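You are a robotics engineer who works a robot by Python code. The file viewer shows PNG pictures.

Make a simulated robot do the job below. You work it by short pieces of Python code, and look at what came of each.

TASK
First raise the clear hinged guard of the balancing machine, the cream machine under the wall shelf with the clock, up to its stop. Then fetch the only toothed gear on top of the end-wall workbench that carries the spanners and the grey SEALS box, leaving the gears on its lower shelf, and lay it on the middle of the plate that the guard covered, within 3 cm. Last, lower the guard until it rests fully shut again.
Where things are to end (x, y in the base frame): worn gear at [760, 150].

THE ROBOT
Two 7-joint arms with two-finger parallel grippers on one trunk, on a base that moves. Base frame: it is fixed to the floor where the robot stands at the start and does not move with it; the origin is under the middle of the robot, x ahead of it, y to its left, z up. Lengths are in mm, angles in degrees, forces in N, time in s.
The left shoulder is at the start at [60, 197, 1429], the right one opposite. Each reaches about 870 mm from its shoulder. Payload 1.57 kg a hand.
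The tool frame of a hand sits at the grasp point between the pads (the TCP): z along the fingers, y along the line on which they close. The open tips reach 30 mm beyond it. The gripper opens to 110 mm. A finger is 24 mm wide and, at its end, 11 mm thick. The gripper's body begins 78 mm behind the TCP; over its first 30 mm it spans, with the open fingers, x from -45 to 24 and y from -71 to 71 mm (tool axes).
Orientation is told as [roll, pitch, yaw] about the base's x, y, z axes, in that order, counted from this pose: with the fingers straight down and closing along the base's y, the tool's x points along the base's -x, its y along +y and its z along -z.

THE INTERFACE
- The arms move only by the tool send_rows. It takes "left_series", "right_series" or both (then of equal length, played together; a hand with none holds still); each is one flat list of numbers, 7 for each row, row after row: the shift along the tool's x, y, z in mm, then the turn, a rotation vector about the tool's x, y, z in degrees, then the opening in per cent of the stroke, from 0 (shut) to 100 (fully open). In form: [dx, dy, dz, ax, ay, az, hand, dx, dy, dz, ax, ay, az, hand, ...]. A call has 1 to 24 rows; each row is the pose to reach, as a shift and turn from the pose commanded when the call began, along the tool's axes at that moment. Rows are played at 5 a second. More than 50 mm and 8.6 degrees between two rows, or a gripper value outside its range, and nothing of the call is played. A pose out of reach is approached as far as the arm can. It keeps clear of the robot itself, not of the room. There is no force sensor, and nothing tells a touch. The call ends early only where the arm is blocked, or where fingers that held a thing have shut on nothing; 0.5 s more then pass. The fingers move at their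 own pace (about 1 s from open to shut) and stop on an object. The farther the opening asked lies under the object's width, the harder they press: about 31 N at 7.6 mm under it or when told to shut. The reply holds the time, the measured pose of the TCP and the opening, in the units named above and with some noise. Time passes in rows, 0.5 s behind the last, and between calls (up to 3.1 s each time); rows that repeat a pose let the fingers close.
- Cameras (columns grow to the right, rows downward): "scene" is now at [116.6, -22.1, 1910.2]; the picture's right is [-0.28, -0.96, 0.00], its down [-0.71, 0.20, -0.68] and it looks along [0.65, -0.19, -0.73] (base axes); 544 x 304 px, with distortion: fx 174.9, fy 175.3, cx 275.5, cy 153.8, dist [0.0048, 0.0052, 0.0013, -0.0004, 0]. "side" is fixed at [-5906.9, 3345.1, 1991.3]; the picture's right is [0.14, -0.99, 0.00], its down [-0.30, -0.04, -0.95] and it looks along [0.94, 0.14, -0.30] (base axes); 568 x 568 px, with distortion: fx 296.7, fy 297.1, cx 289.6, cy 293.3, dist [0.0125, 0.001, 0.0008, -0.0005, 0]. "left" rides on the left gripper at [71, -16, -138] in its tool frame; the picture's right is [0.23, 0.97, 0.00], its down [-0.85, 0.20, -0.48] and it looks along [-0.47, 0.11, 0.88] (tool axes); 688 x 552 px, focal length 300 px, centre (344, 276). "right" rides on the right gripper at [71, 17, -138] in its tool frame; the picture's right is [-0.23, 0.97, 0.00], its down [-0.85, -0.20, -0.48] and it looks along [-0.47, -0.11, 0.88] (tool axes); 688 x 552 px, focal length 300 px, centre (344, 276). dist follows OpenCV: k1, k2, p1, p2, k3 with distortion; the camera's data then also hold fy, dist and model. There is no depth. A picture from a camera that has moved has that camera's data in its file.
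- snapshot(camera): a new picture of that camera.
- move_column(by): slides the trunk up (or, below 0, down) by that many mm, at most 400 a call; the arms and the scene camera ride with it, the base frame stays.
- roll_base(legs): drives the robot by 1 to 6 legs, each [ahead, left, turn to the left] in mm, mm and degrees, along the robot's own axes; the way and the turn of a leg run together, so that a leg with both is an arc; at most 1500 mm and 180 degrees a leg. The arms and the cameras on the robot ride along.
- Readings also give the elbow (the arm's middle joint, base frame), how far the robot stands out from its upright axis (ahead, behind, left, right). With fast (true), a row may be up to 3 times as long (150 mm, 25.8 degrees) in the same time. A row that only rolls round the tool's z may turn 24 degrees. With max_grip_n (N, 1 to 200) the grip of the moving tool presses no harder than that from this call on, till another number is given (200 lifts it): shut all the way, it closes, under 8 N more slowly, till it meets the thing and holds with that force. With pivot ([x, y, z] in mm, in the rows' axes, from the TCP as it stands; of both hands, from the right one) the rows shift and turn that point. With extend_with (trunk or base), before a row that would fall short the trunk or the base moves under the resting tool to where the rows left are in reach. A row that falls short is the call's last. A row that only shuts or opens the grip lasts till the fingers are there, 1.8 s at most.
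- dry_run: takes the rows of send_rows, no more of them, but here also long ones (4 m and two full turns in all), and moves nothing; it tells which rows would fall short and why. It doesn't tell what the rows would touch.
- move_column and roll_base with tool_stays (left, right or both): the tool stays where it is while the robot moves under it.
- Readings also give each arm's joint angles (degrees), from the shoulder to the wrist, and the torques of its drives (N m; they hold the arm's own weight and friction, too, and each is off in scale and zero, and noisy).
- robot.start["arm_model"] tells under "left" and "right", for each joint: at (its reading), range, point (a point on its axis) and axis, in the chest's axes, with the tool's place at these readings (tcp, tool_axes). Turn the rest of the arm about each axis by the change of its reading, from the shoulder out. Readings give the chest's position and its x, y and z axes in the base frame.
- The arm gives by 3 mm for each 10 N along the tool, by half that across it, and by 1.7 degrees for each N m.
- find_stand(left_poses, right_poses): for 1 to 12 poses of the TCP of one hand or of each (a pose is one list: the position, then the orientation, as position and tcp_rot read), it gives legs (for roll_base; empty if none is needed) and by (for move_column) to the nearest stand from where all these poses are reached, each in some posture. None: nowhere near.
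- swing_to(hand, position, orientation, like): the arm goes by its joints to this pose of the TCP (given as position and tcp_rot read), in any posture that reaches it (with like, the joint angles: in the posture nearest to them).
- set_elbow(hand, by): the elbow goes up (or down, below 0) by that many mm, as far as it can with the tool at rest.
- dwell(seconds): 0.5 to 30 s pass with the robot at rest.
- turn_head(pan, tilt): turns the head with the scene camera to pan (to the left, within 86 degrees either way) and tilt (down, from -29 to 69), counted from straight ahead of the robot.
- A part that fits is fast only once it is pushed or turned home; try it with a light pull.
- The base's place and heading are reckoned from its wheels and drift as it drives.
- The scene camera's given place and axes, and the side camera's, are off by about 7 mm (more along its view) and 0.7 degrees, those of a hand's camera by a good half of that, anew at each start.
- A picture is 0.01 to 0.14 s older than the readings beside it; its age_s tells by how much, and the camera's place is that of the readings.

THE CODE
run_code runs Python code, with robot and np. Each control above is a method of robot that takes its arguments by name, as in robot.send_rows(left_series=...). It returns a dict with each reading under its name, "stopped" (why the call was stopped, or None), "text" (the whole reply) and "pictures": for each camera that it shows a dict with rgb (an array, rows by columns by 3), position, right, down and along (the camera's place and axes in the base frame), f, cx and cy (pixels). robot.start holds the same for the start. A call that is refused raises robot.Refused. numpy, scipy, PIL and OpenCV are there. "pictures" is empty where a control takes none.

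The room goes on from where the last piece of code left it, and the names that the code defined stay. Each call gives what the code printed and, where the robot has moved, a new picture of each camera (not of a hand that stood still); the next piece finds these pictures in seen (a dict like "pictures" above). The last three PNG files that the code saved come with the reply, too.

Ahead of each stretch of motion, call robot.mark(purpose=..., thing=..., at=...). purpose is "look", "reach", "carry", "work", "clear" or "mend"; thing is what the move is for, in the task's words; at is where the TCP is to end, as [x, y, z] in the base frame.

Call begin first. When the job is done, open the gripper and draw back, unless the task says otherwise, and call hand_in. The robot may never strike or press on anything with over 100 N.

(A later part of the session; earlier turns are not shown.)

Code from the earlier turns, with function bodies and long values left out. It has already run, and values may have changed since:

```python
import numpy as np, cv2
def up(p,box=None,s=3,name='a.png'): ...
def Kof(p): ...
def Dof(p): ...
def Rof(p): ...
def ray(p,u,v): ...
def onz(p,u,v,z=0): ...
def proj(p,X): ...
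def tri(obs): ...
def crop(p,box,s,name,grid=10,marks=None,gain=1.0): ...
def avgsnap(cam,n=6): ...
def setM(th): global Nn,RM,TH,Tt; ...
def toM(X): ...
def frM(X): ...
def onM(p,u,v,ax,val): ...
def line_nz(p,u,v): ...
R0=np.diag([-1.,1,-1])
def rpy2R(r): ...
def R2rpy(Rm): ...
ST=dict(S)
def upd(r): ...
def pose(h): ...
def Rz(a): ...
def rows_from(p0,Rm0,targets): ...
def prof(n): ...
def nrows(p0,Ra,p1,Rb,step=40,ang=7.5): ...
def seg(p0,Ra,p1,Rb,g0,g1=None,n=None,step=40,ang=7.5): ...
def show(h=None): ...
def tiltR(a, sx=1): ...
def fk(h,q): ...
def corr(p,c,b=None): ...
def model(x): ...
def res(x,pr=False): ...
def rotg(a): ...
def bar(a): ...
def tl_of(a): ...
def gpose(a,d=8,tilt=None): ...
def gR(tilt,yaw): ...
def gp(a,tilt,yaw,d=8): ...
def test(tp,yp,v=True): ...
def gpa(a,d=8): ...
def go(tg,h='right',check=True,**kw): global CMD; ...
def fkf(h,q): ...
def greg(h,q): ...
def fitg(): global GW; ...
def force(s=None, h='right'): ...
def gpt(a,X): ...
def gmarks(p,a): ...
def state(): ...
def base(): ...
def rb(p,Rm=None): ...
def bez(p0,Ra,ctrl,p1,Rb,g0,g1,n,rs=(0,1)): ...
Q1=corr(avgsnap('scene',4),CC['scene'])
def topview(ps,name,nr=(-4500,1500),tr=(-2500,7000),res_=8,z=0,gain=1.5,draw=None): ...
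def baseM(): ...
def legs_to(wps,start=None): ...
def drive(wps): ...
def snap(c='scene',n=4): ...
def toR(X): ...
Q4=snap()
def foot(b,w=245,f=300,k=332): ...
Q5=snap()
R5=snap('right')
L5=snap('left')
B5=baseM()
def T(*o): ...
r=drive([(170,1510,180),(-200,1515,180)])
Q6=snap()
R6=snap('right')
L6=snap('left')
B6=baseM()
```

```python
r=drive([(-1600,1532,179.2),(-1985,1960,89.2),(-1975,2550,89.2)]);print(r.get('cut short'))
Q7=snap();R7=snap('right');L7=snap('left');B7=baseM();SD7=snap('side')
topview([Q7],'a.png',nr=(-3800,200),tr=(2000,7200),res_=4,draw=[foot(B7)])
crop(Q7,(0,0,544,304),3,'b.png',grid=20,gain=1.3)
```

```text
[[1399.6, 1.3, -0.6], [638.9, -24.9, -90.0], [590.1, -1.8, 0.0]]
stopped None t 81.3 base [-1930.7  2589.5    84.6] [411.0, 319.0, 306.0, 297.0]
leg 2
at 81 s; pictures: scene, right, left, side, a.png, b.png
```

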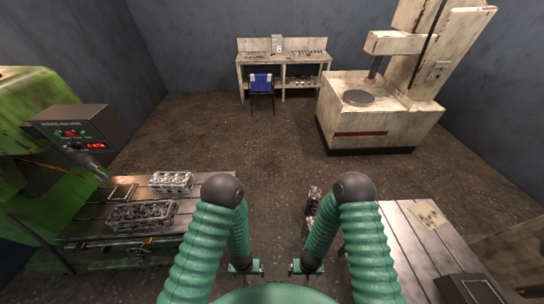

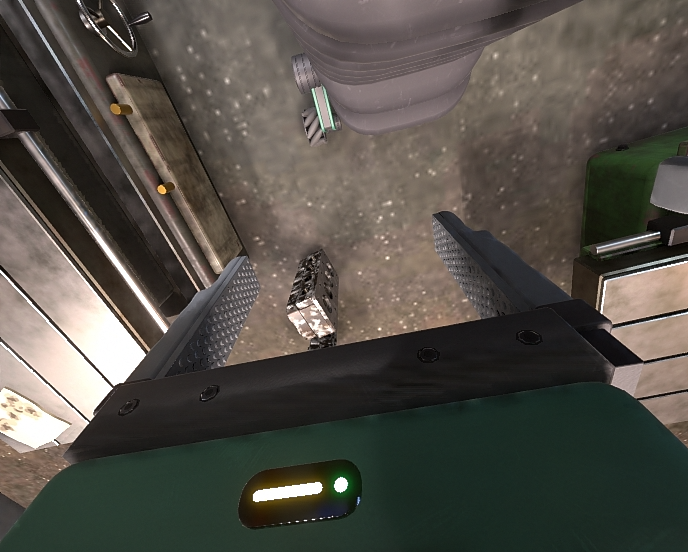

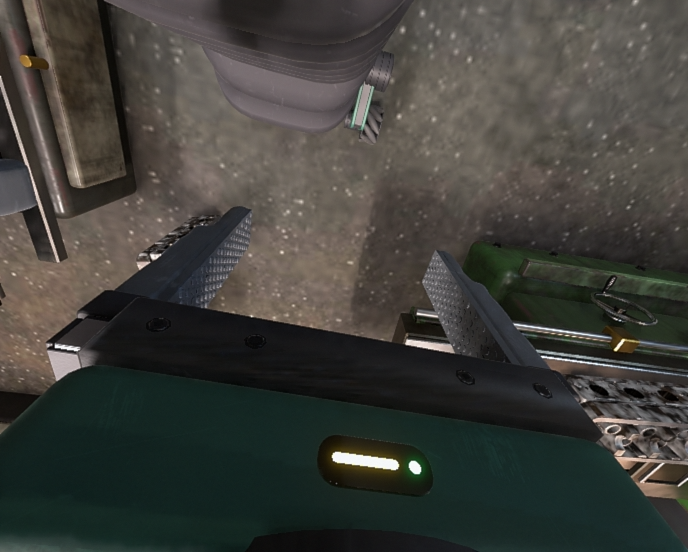

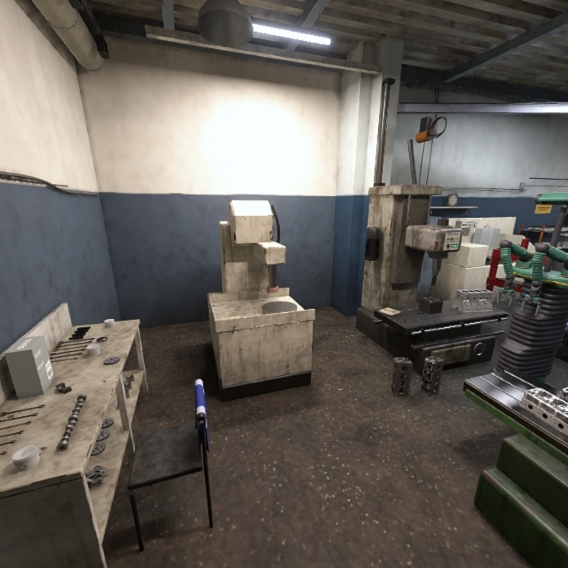

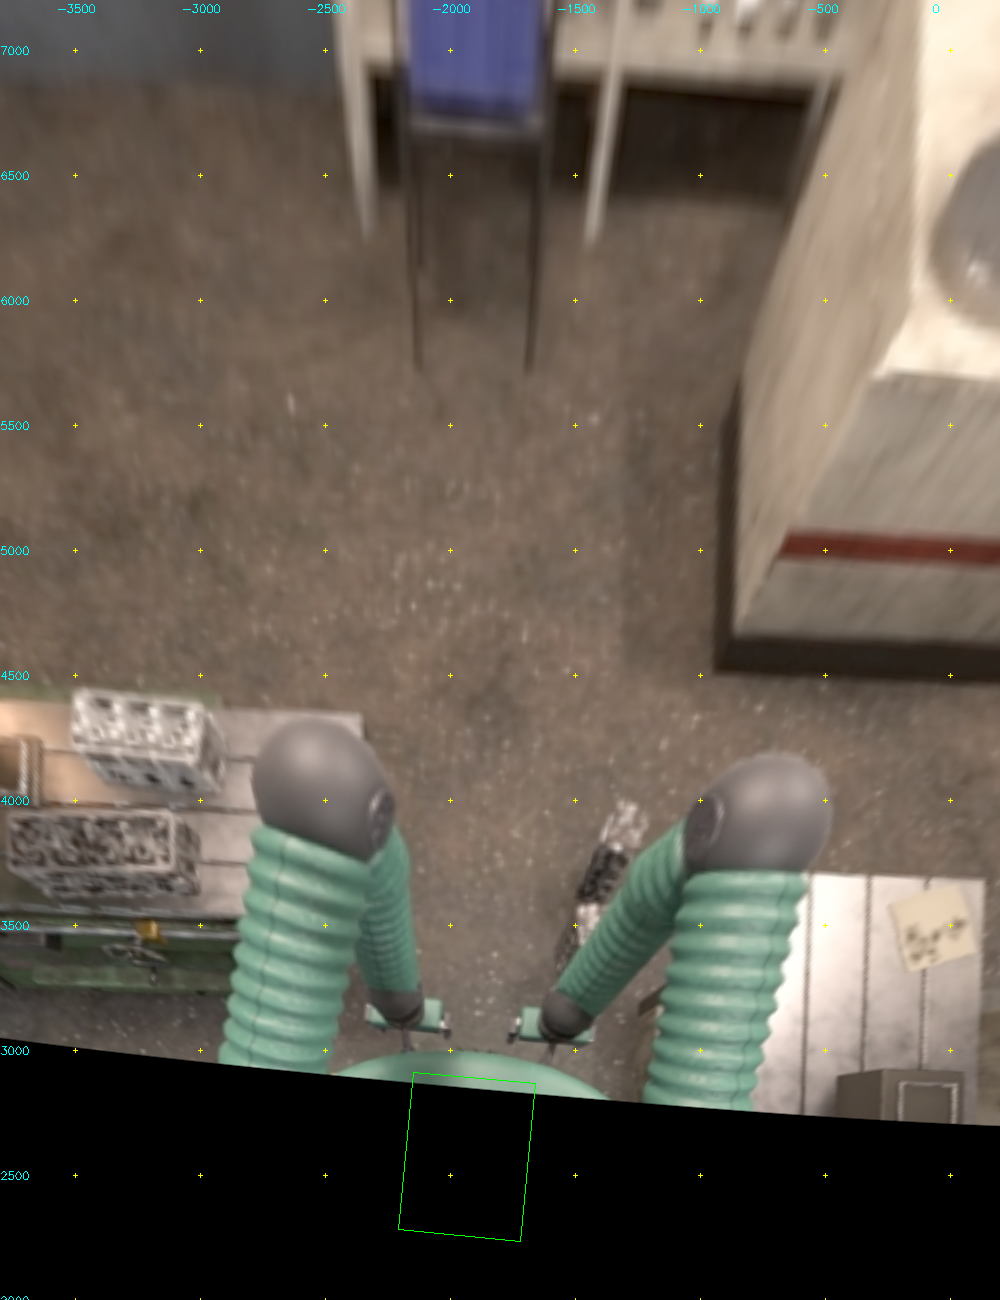

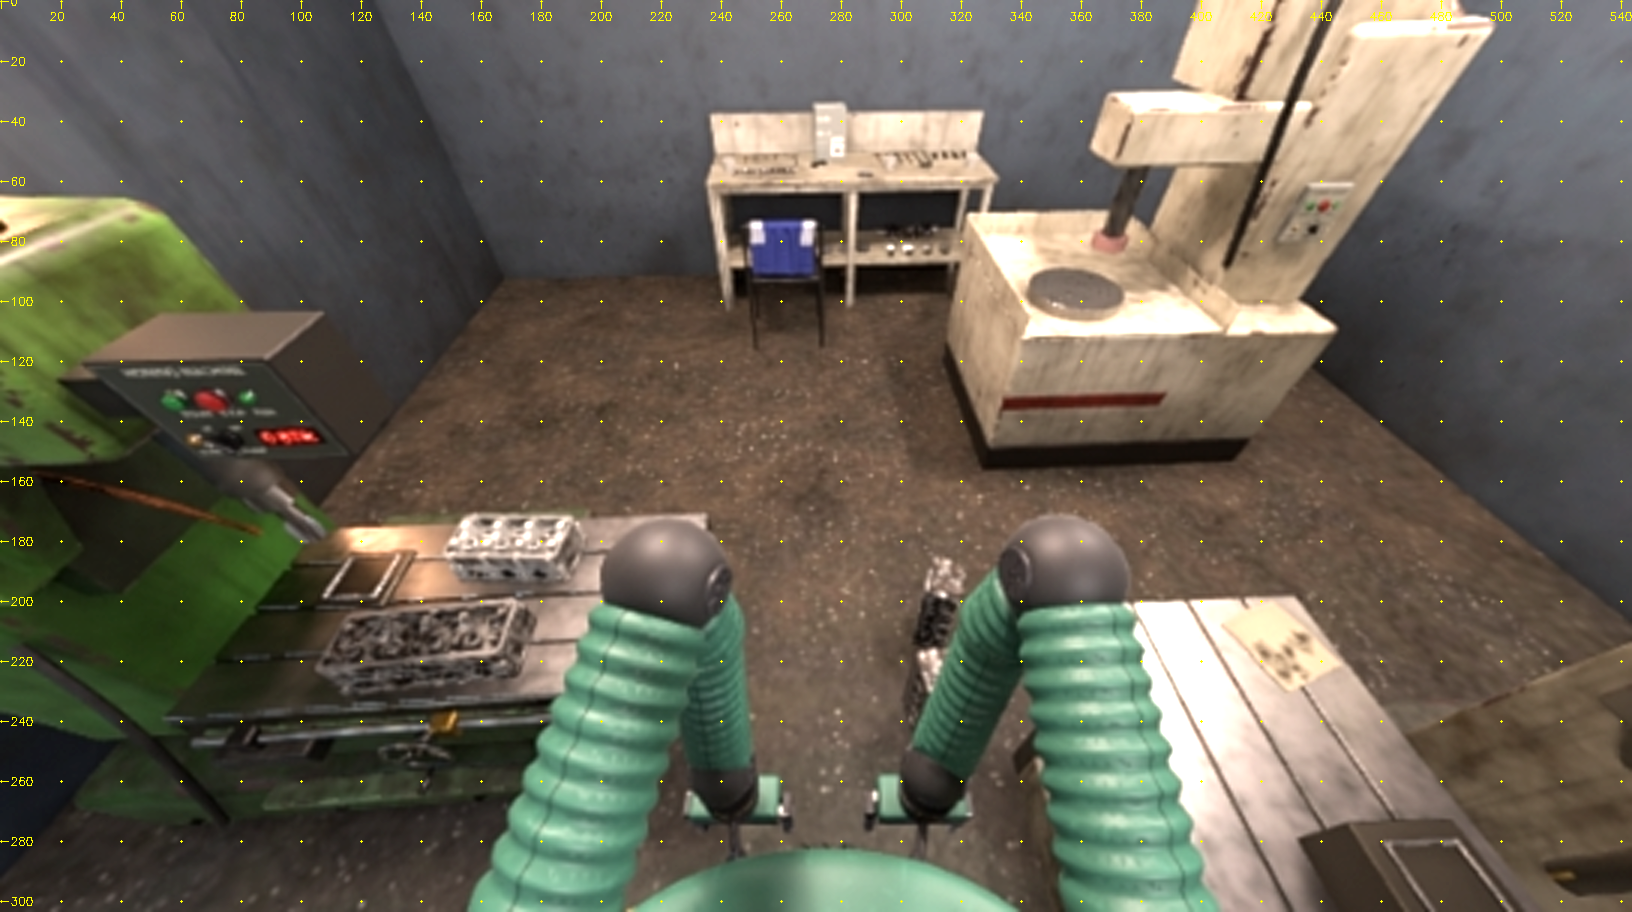

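```python
print('green corner',onM(R7,604,276,2,595),onM(Q7,235.5,171,2,595),onM(R7,585,250,2,500),onM(L7,412,314,2,500),T((R7,585,250),(L7,412,314)))
print('head',onM(R7,322,249,2,0),onM(R7,339,279,2,0),onM(R7,336,327,2,345),onM(Q7,304,212,2,0),onM(Q7,308,190,2,345))
print('gear',[onM(Q7,288,57.5,2,z) for z in (780,800,830)],'bench',onM(Q7,235.5,59.5,1,6240),onM(Q7,332,58.3,1,6170))
print('cream',onM(Q7,326.5,156,2,0),onM(Q7,314.5,121,2,0),onM(Q7,340,111,1,4500),onM(Q7,321.5,71,1,5560))
topview([L7,R7],'a.png',nr=(-2900,-1000),tr=(2200,4200),res_=2.5,draw=[foot(B7)])
```

```text
green corner [-2281.4  3303.2   595. ] [-2219.9  3845.5   595. ] [-2301.8  3283.9   500. ] [-2280.9  3293.4   500. ] (array([-2253.4,  3239. ,   572.1]), [4.4, 4.4])
head [-1552.6  3255.4     0. ] [-1573.7  3421.7     0. ] [-1565.1  3426.1   345. ] [-1494.   3636.6     0. ] [-1474.   3716.9   345. ]
gear [array([-1306.1,  6620.3,   780. ]), array([-1316.3,  6554.6,   800. ]), array([-1331.7,  6456.2,   830. ])] bench [-2337.1  6240.    888. ] [-542.6 6170.   880.1]
cream [-957.1 4511.9    0. ] [-914.2 5446.5   -0. ] [-963.6 4500.   809.2] [-914.8 5560.   888.6]
at 81 s; pictures: a.png
```

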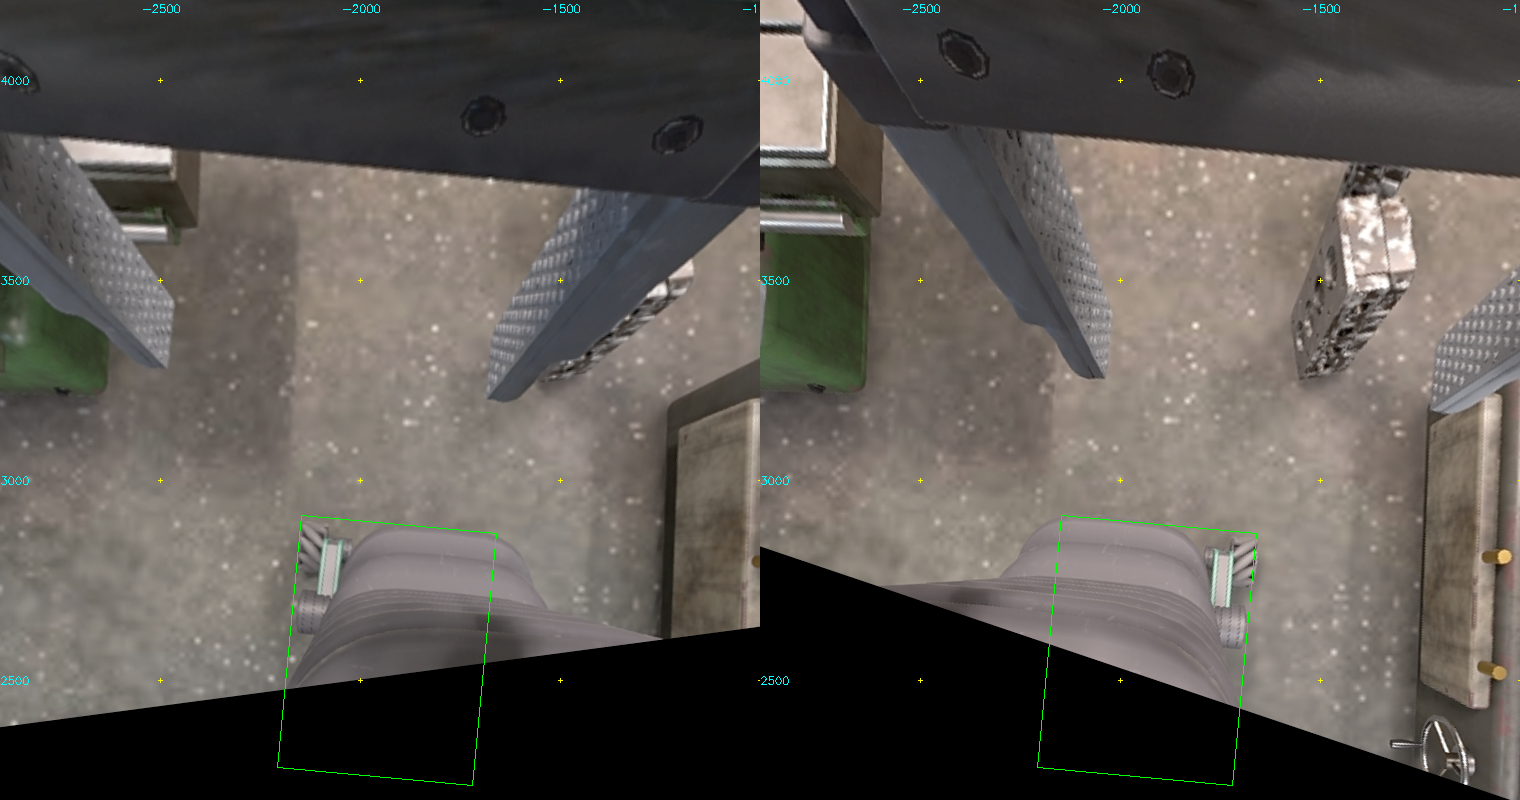

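```python
r=drive([(-1943,2850,87.6),(-1886,4220,87.6),(-1370,5050,87.6)]);print(r.get('cut short'))
Q8=snap();R8=snap('right');L8=snap('left');B8=baseM();SD8=snap('side')
topview([Q8,L8,R8],'a.png',nr=(-2400,-400),tr=(4600,6900),res_=4,draw=[foot(B8)])
crop(Q8,(130,40,430,230),5,'b.png',grid=20,gain=1.0)
```

```text
[[259.1, 30.0, 3.0], [1371.2, 0.4, 0.0], [850.9, -480.8, 0.0]]
stopped None t 94.8 base [-1303.6  5020.3    85.1] [414.0, 331.0, 308.0, 301.0]
None
at 95 s; pictures: scene, right, left, side, a.png, b.png
```

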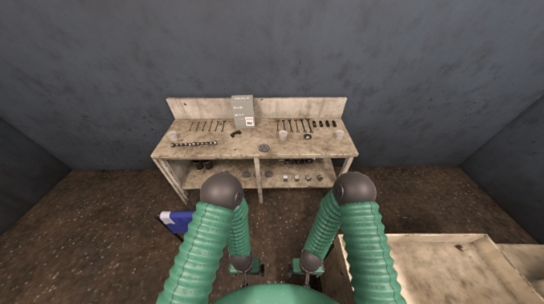

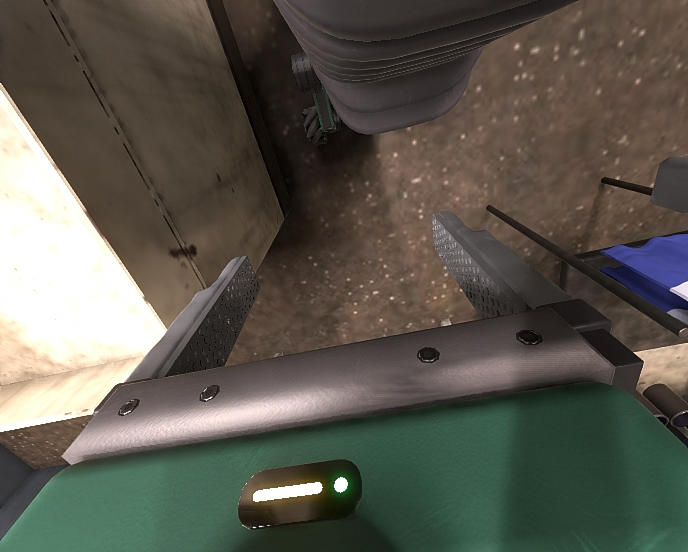

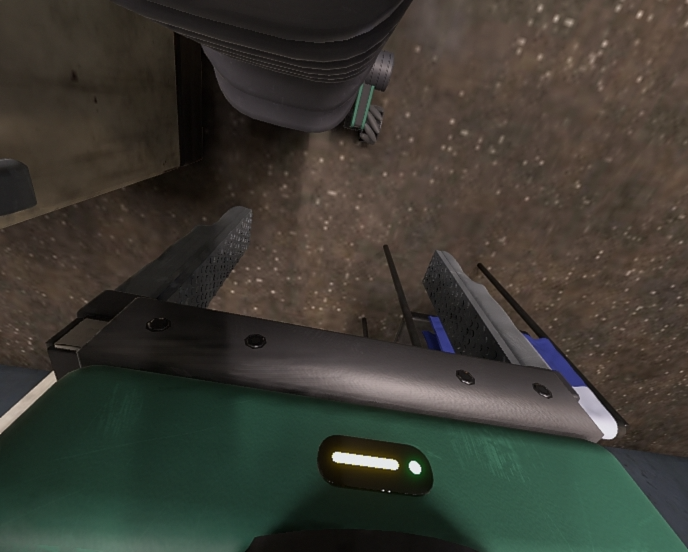

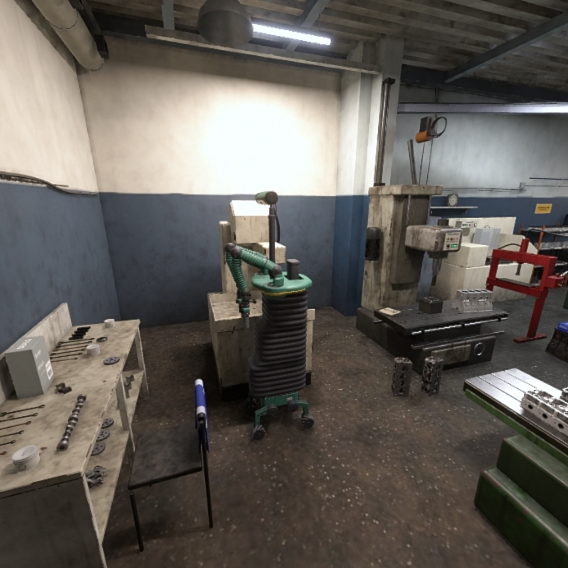

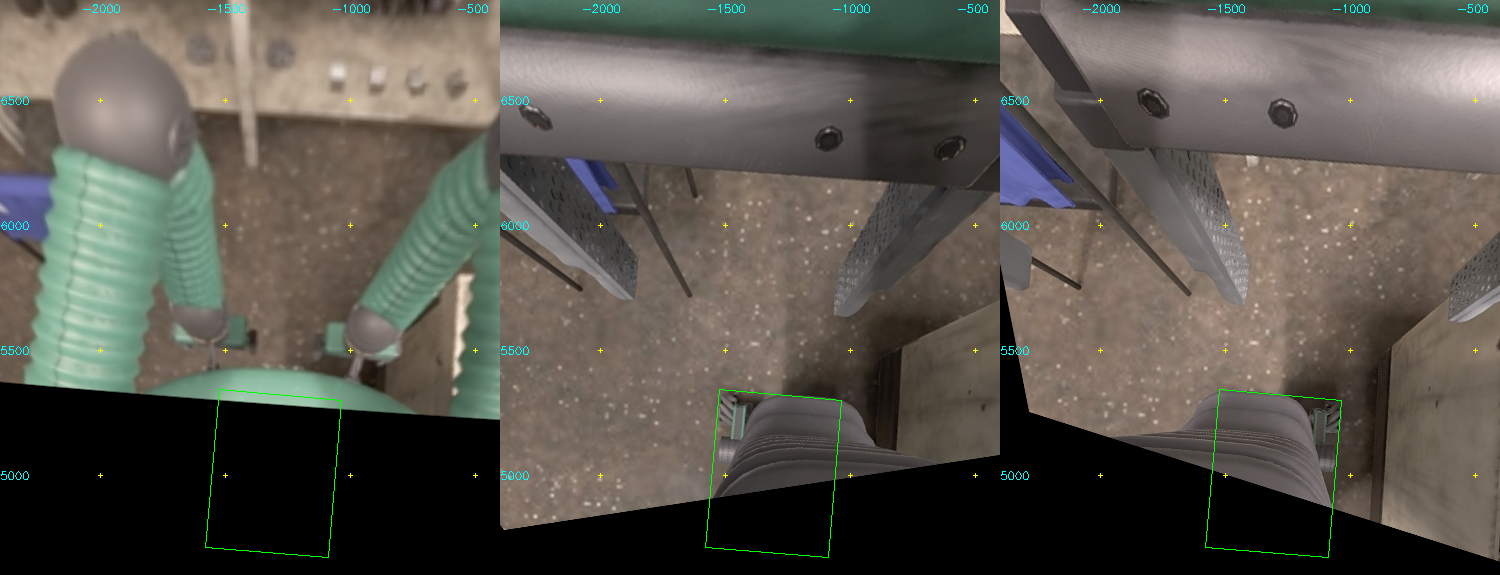

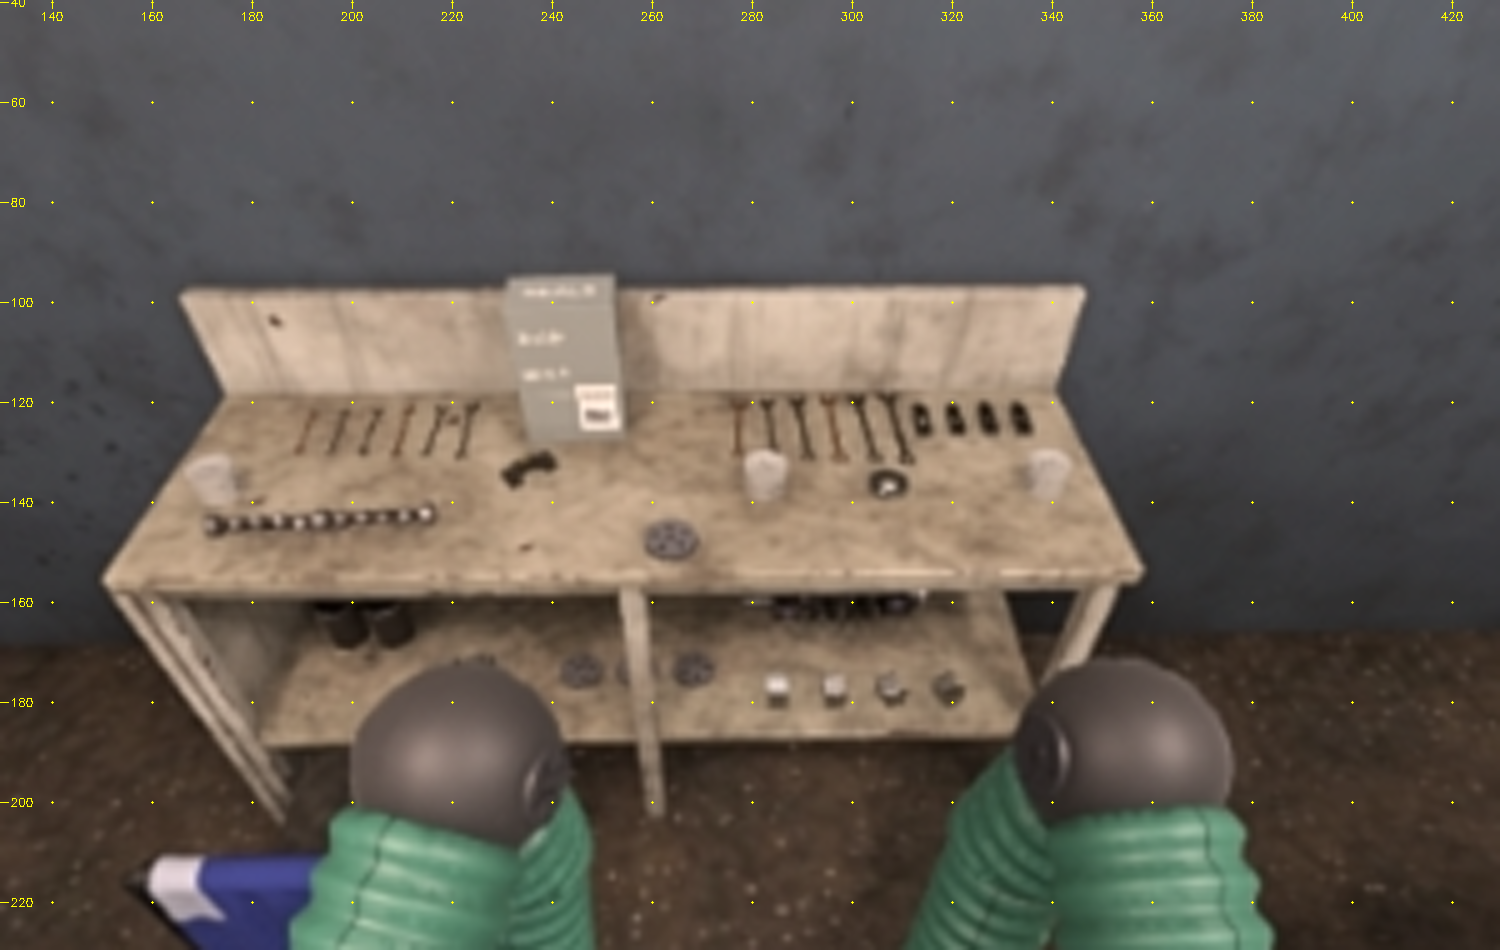

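```python
leg=onM(Q8,261,203,2,0);print('leg',leg)
print('edge',[onM(Q8,256,154.5,1,leg[1]-d) for d in (0,20,40)])
for z in (850,880,900): print(z,'gear',onM(Q8,263.7,147.3,2,z),np.linalg.norm(onM(Q8,258.3,147.3,2,z)-onM(Q8,269.2,147.3,2,z)),onM(Q8,150,155,2,z),onM(Q8,358.5,153,2,z))
print('chair',onM(R8,488,207,2,0),onM(L8,385,246,2,0),onM(L8,363,317,2,0))
r=drive([(-1285,5420,86.4)])
r=drive([(-1275,5790,86.4)])
Q9=snap();R9=snap('right');L9=snap('left');B9=baseM();SD9=snap('side')
crop(Q9,(170,110,370,270),7,'b.png',grid=10,gain=1.0)
```

```text
leg [-1390.1  6231.6     0. ]
edge [array([-1383.7,  6231.6,   859.1]), array([-1382. ,  6211.6,   879.5]), array([-1380.3,  6191.6,   900. ])]
850 gear [-1313.4  6328.5   850. ] 101.44107692725437 [-2322.   6304.7   850. ] [-463.8 6192.1  850. ]
880 gear [-1312.8  6296.8   880. ] 98.73060114302459 [-2294.4  6273.6   880. ] [-485.9 6164.1  880. ]
900 gear [-1312.4  6275.7   900. ] 96.92361728687158 [-2276.1  6253.    900. ] [-500.6 6145.4  900. ]
chair [-1645.9  5726.1    -0. ] [-1642.6  5720.2     0. ] [-1616.1  6109.4     0. ]
[[400.0, 11.1, 1.3]]
stopped None t 97.9 base [-1286.2  5420.6    86.1] [414.0, 331.0, 308.0, 301.0]
[[369.3, 13.0, 0.3]]
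stopped None t 100.8 base [-1271.9  5800.1    86. ] [415.0, 332.0, 308.0, 301.0]
at 101 s; pictures: scene, right, left, side, b.png
```

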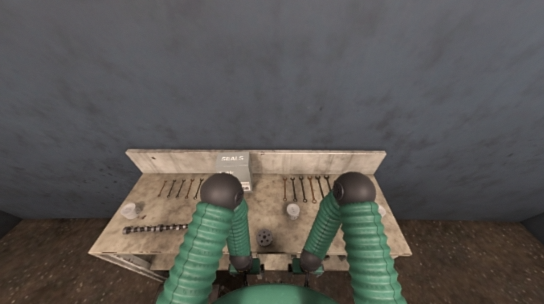

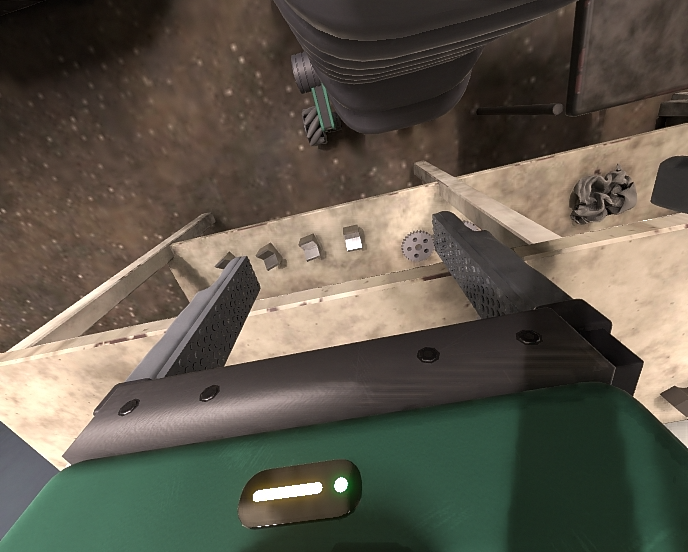

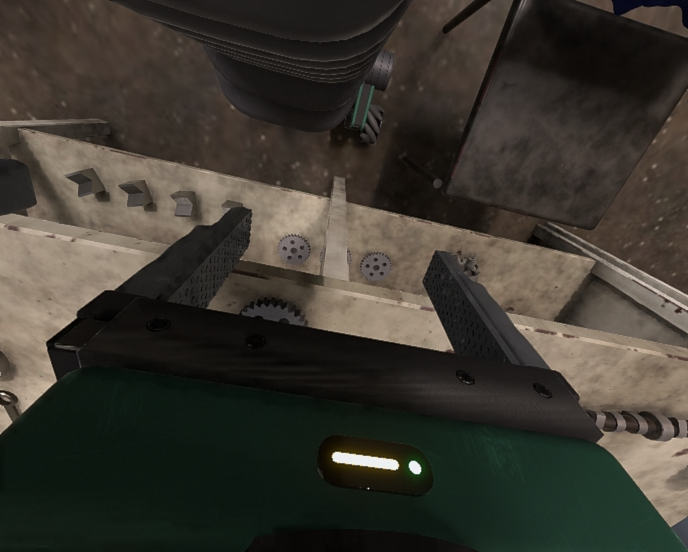

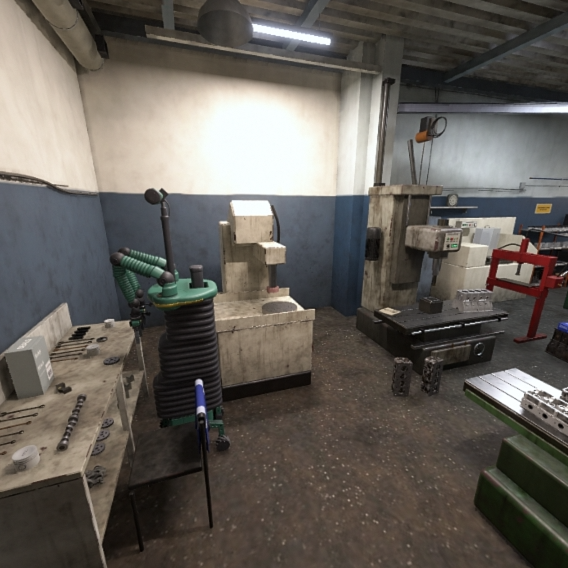

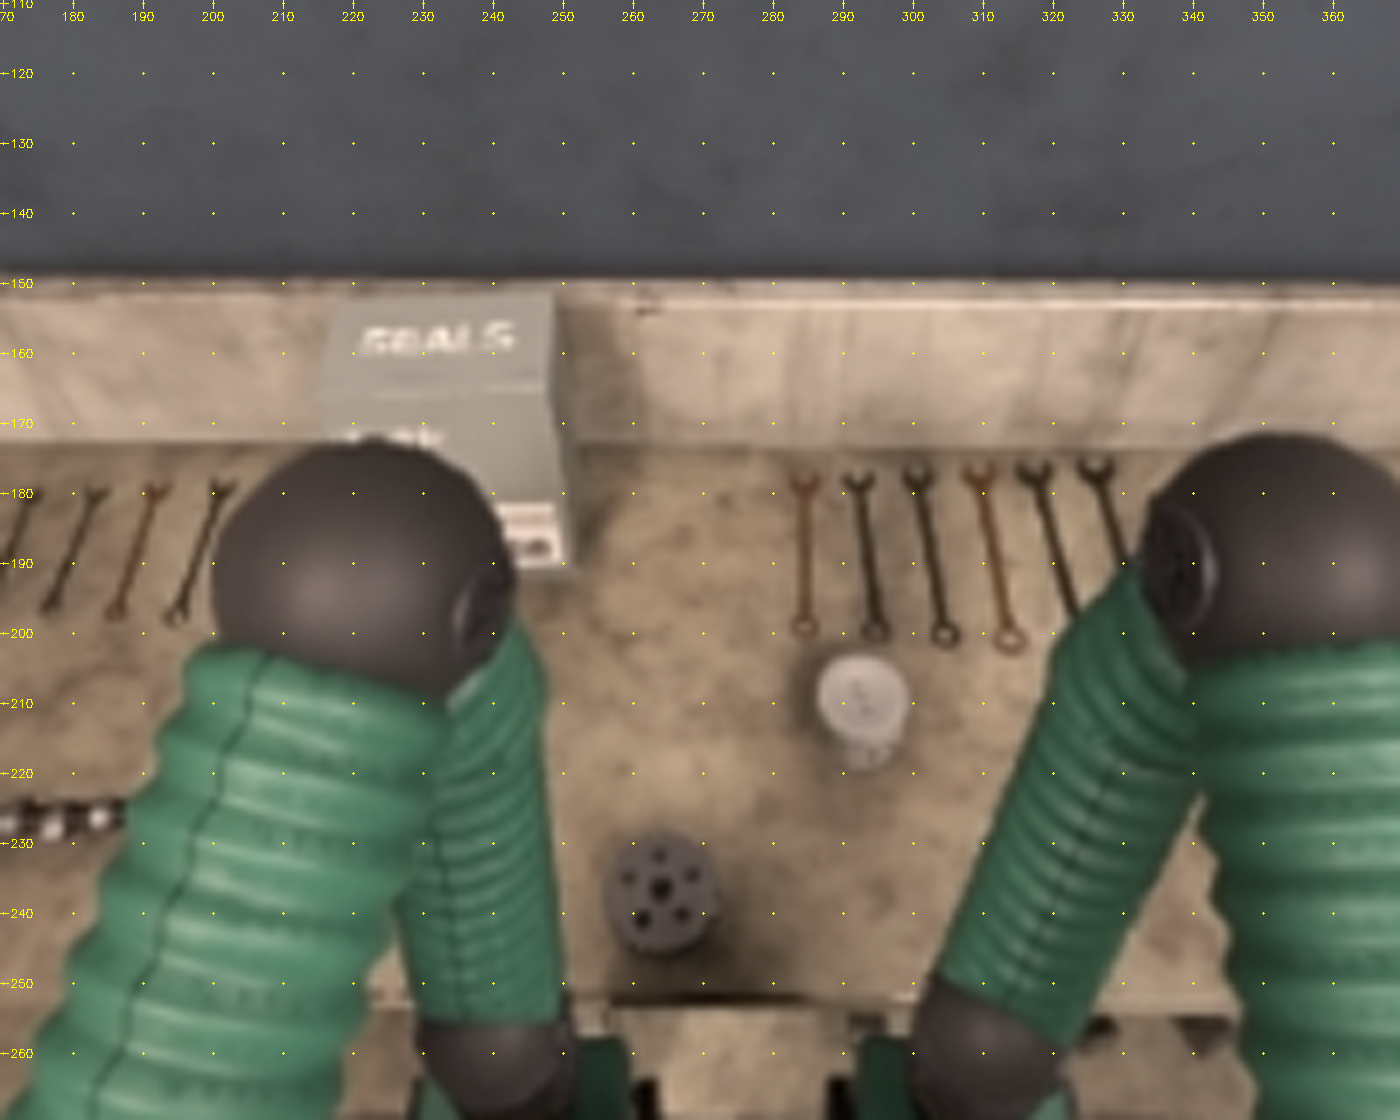

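```python
X,e=tri([(Q8,263.7,147.1),(Q9,264,236.5)]);print(toM(X),toR(X),e)
print('edge',toR(onz(Q9,240,253,880)),toR(onz(L9,340,290,880)))
G=onz(Q9,264,236.5,888);print(toR(G))
CMD=pose('left');RG=base()[1]@R0
robot.mark(purpose='reach',thing='toothed gear on the workbench',at=[float(G[0]),float(G[1]),910.])
pa=np.array([G[0],G[1],1015.])-base()[1]@np.array([25,0,0.])
r,e=go(seg(*CMD,pa,RG,100),h='left')
LA=snap('left');SA=dict(ST)
crop(LA,(220,150,480,360),5,'a.png',gain=1.6)
```

```text
[-1310.1  6305.7   873.9] [501.7  73.4 873.9] [2.8, 2.8]
edge [410.7 199.8 880. ] [410.7 147.2 880. ]
[496.9  69.7 888. ]
t 102.6 stop None M [-1307.6  6274.6  1014.7] err tool [ 1.  -0.9  0.3] [ 0.   0.4 -0.1] open 109.8 tq [0.58, -15.79, -0.64, -2.79, -0.04, -0.05, -0.03]
at 103 s; pictures: scene, left, side, a.png
```

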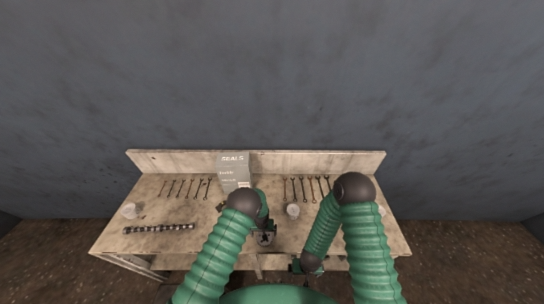

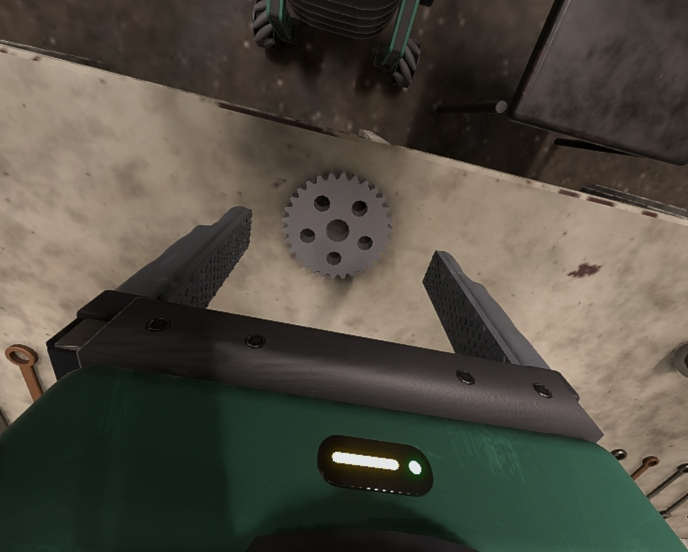

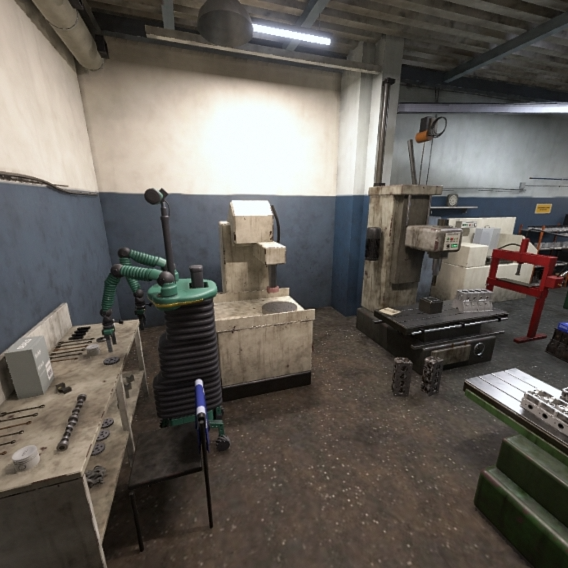

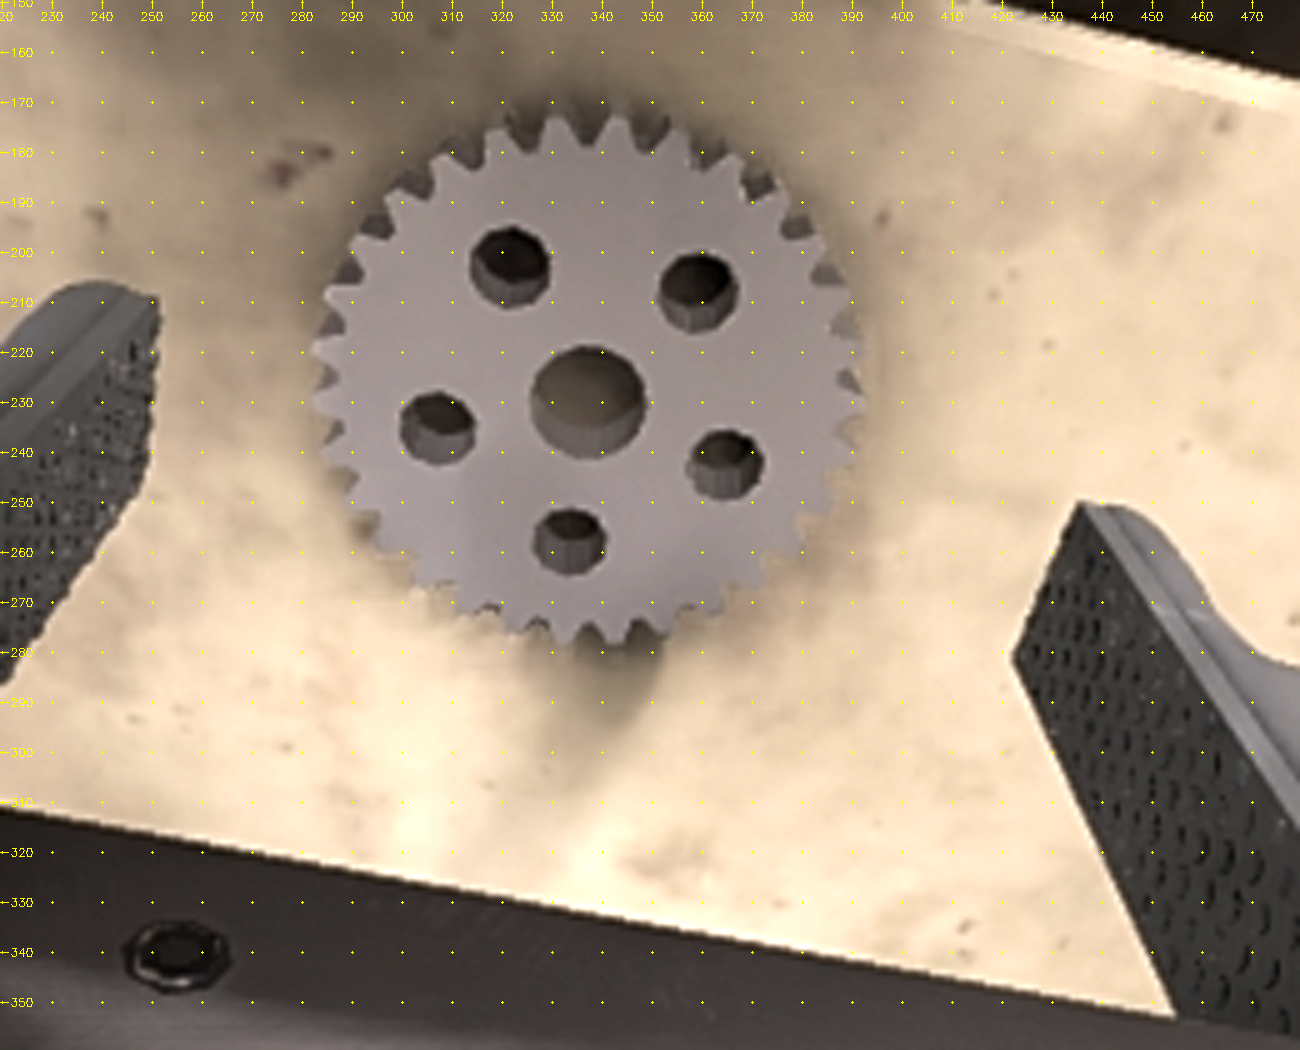

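```python
def sample(p,X):
    uv=proj(p,X).astype('f4');g=p['rgb'].astype('f4').mean(2)
    return cv2.remap(g,uv[:,0].reshape(-1,1)[:30000],uv[:,1].reshape(-1,1)[:30000],cv2.INTER_LINEAR).ravel(),uv
def sweep(pa,pb,xr,yr,zs,tf):
    xs=np.arange(*xr,1.5);ys=np.arange(*yr,1.5);XX,YY=np.meshgrid(xs,ys);out=[]
    for z in zs:
        X=tf(np.stack([XX.ravel(),YY.ravel(),np.full(XX.size,z)],1))
        a=sample(pa,X)[0].reshape(XX.shape);b=sample(pb,X)[0].reshape(XX.shape)
        f=lambda m:cv2.GaussianBlur(m,(0,0),1)-cv2.GaussianBlur(m,(0,0),6)
        out.append(np.corrcoef(f(a).ravel(),f(b).ravel())[0,1])
    i=int(np.argmax(out));return zs[i],round(out[i],2)
o_,Rb_=base();tfR=lambda X:X@Rb_.T+o_
zs=np.arange(840,910,1.)
print('L9',sweep(L9,LA,(425,475),(130,230),zs,tfR),'R9',sweep(R9,LA,(425,480),(-150,-20),zs,tfR))
for z in (875,885,895):
    c=onz(LA,337.3,229.8,z)
    print(z,toR(c),[round(np.linalg.norm(onz(LA,*uv,z)-c),1) for uv in ((282,219),(392.7,231),(343.3,172.5),(333,278.5))],[toR(onz(LA,337,235.5,z-d))[0]-toR(onz(LA,337,241.3,z))[0] for d in (10,15,20)])
print(toR(tri([(LA,337.3,229.8),(Q9,264,236.5)])[0]))
p,Rm=pose('left');print('tips',proj(LA,[p+Rm@np.array(v) for v in ([12,55,30],[-12,55,30],[12,-55,30],[-12,-55,30])]))
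crop(L9,(220,270,330,340),10,'a.png',gain=2.2)
```

```text
L9 (np.float64(879.0), np.float64(0.96)) R9 (np.float64(881.0), np.float64(0.97))
875 [497.4  69.9 875. ] [np.float64(54.2), np.float64(54.4), np.float64(54.1), np.float64(54.7)] [np.float64(-2.2586535795727514), np.float64(-0.39537581176557524), np.float64(1.467901956040805)]
885 [493.9  69.3 885. ] [np.float64(52.2), np.float64(52.4), np.float64(52.2), np.float64(52.7)] [np.float64(-2.04491279477287), np.float64(-0.18163502696569367), np.float64(1.6816427408414825)]
895 [490.4  68.6 895. ] [np.float64(50.3), np.float64(50.5), np.float64(50.2), np.float64(50.8)] [np.float64(-1.8311720099723061), np.float64(0.03210575783487002), np.float64(1.895383525642103)]
[619.   92.2 531.7]
tips [[433.2 250.9]
 [419.7 283.6]
 [253.9 211. ]
 [250.4 248.3]]
at 103 s; pictures: a.png
```

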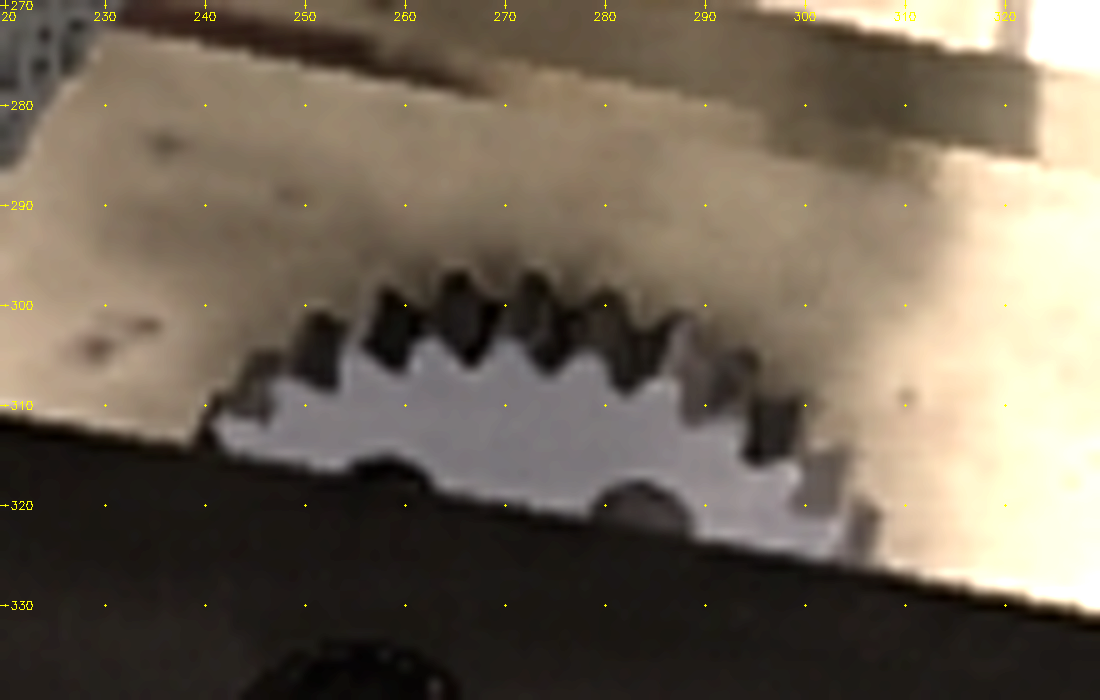

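```python
G=rb([491,68.6,895])
CMD=pose('left')
r,e=go(bez(*CMD,[G+[0,0,85]],G+[0,0,40],RG,100,100,4),h='left')
LB=snap('left')
crop(LB,(220,130,480,360),5,'a.png',gain=1.6,marks=proj(LB,[G]))
```

```text
t 104.0 stop None M [-1307.3  6293.5   936.5] err tool [ 1.3  1.2 -1.5] [-0.2 -0.3  0.3] open 109.8 tq [0.45, -17.42, -0.66, -3.2, 0.0, -0.06, -0.04]
at 104 s; pictures: scene, left, side, a.png
```

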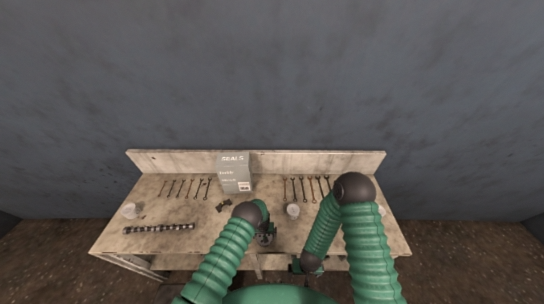

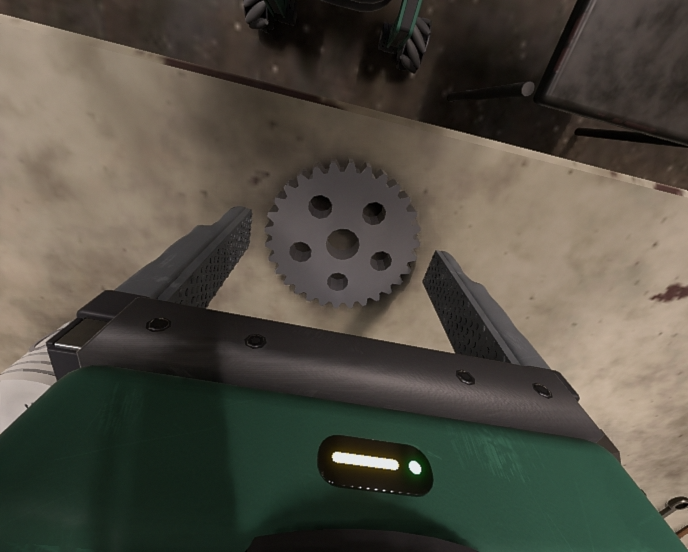

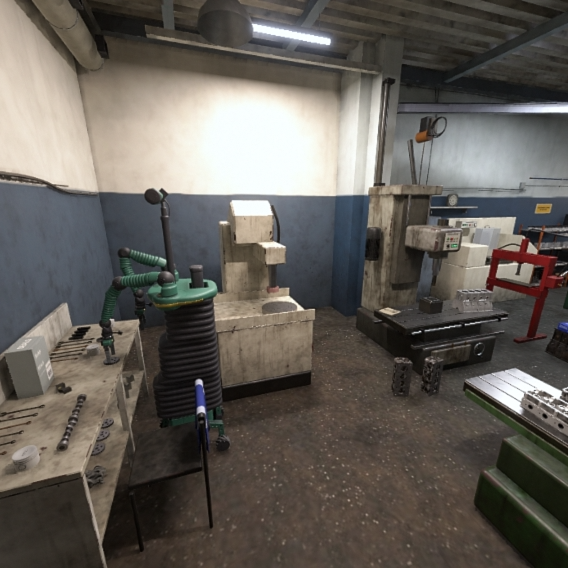

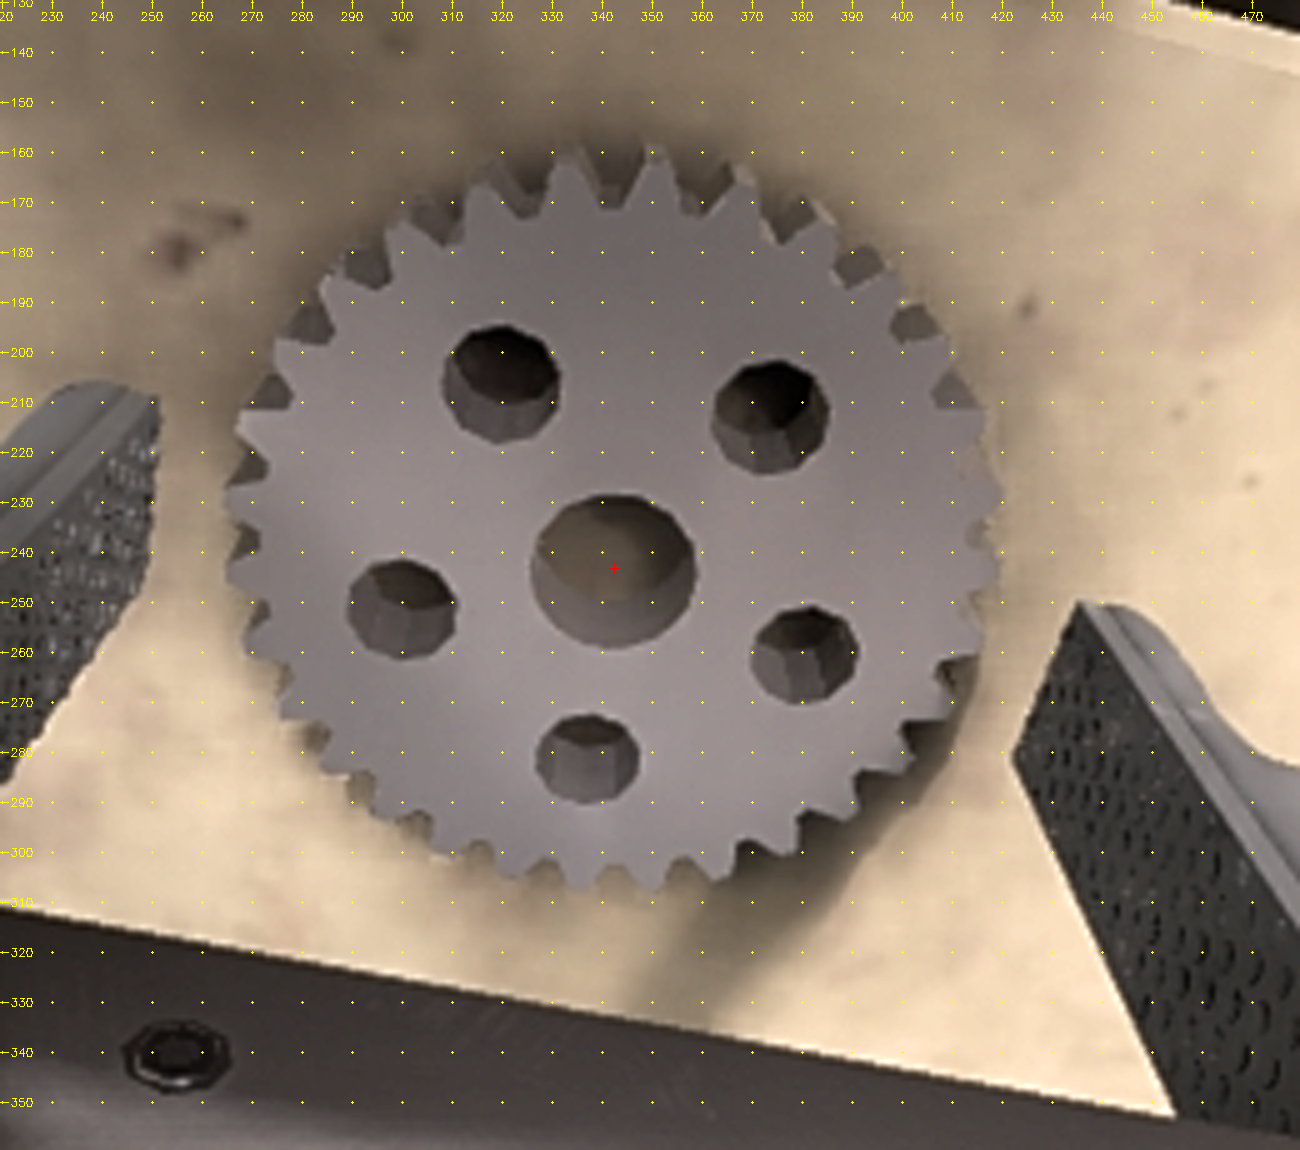

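```python
c=onz(LB,342.2,243.8,895);print(toR(c),[round(np.linalg.norm(onz(LB,*uv,895)-c),1) for uv in ((264.5,228),(420,228),(350.5,162),(350,307.7))])
CMD=pose('left')
pg=rb([492,68.6,911.3])
r,e=go(seg(*CMD,pg,RG,100,n=3),h='left')
FL0=dict(ST);print(force(h='left'))
if abs(e[2])<3:
    r,e=go([(*CMD,0)],h='left');print(force(h='left'))
LC=snap('left')
crop(LC,(220,130,480,360),5,'a.png',gain=1.6,marks=proj(LC,[G]))
```

```text
[491.4  68.5 895. ] [np.float64(50.0), np.float64(50.2), np.float64(50.2), np.float64(50.5)]
t 104.9 stop None M [-1305.1  6298.3   911.4] err tool [-2.7 -0.7 -0.1] [ 0.2 -0.  -0.2] open 109.8 tq [0.38, -16.76, -0.68, -3.12, -0.1, -0.15, 0.0]
[-0.1  0.5 -0.4]
t 106.3 stop None M [-1305.4  6298.1   910.1] err tool [-2.4 -0.5  1.2] [ 0.1 -0.  -0.2] open 98.5 tq [-0.41, -17.39, -1.58, -3.84, 0.04, 0.13, 0.1]
[-0.4  0.5  2.2]
at 106 s; pictures: scene, left, side, a.png
```

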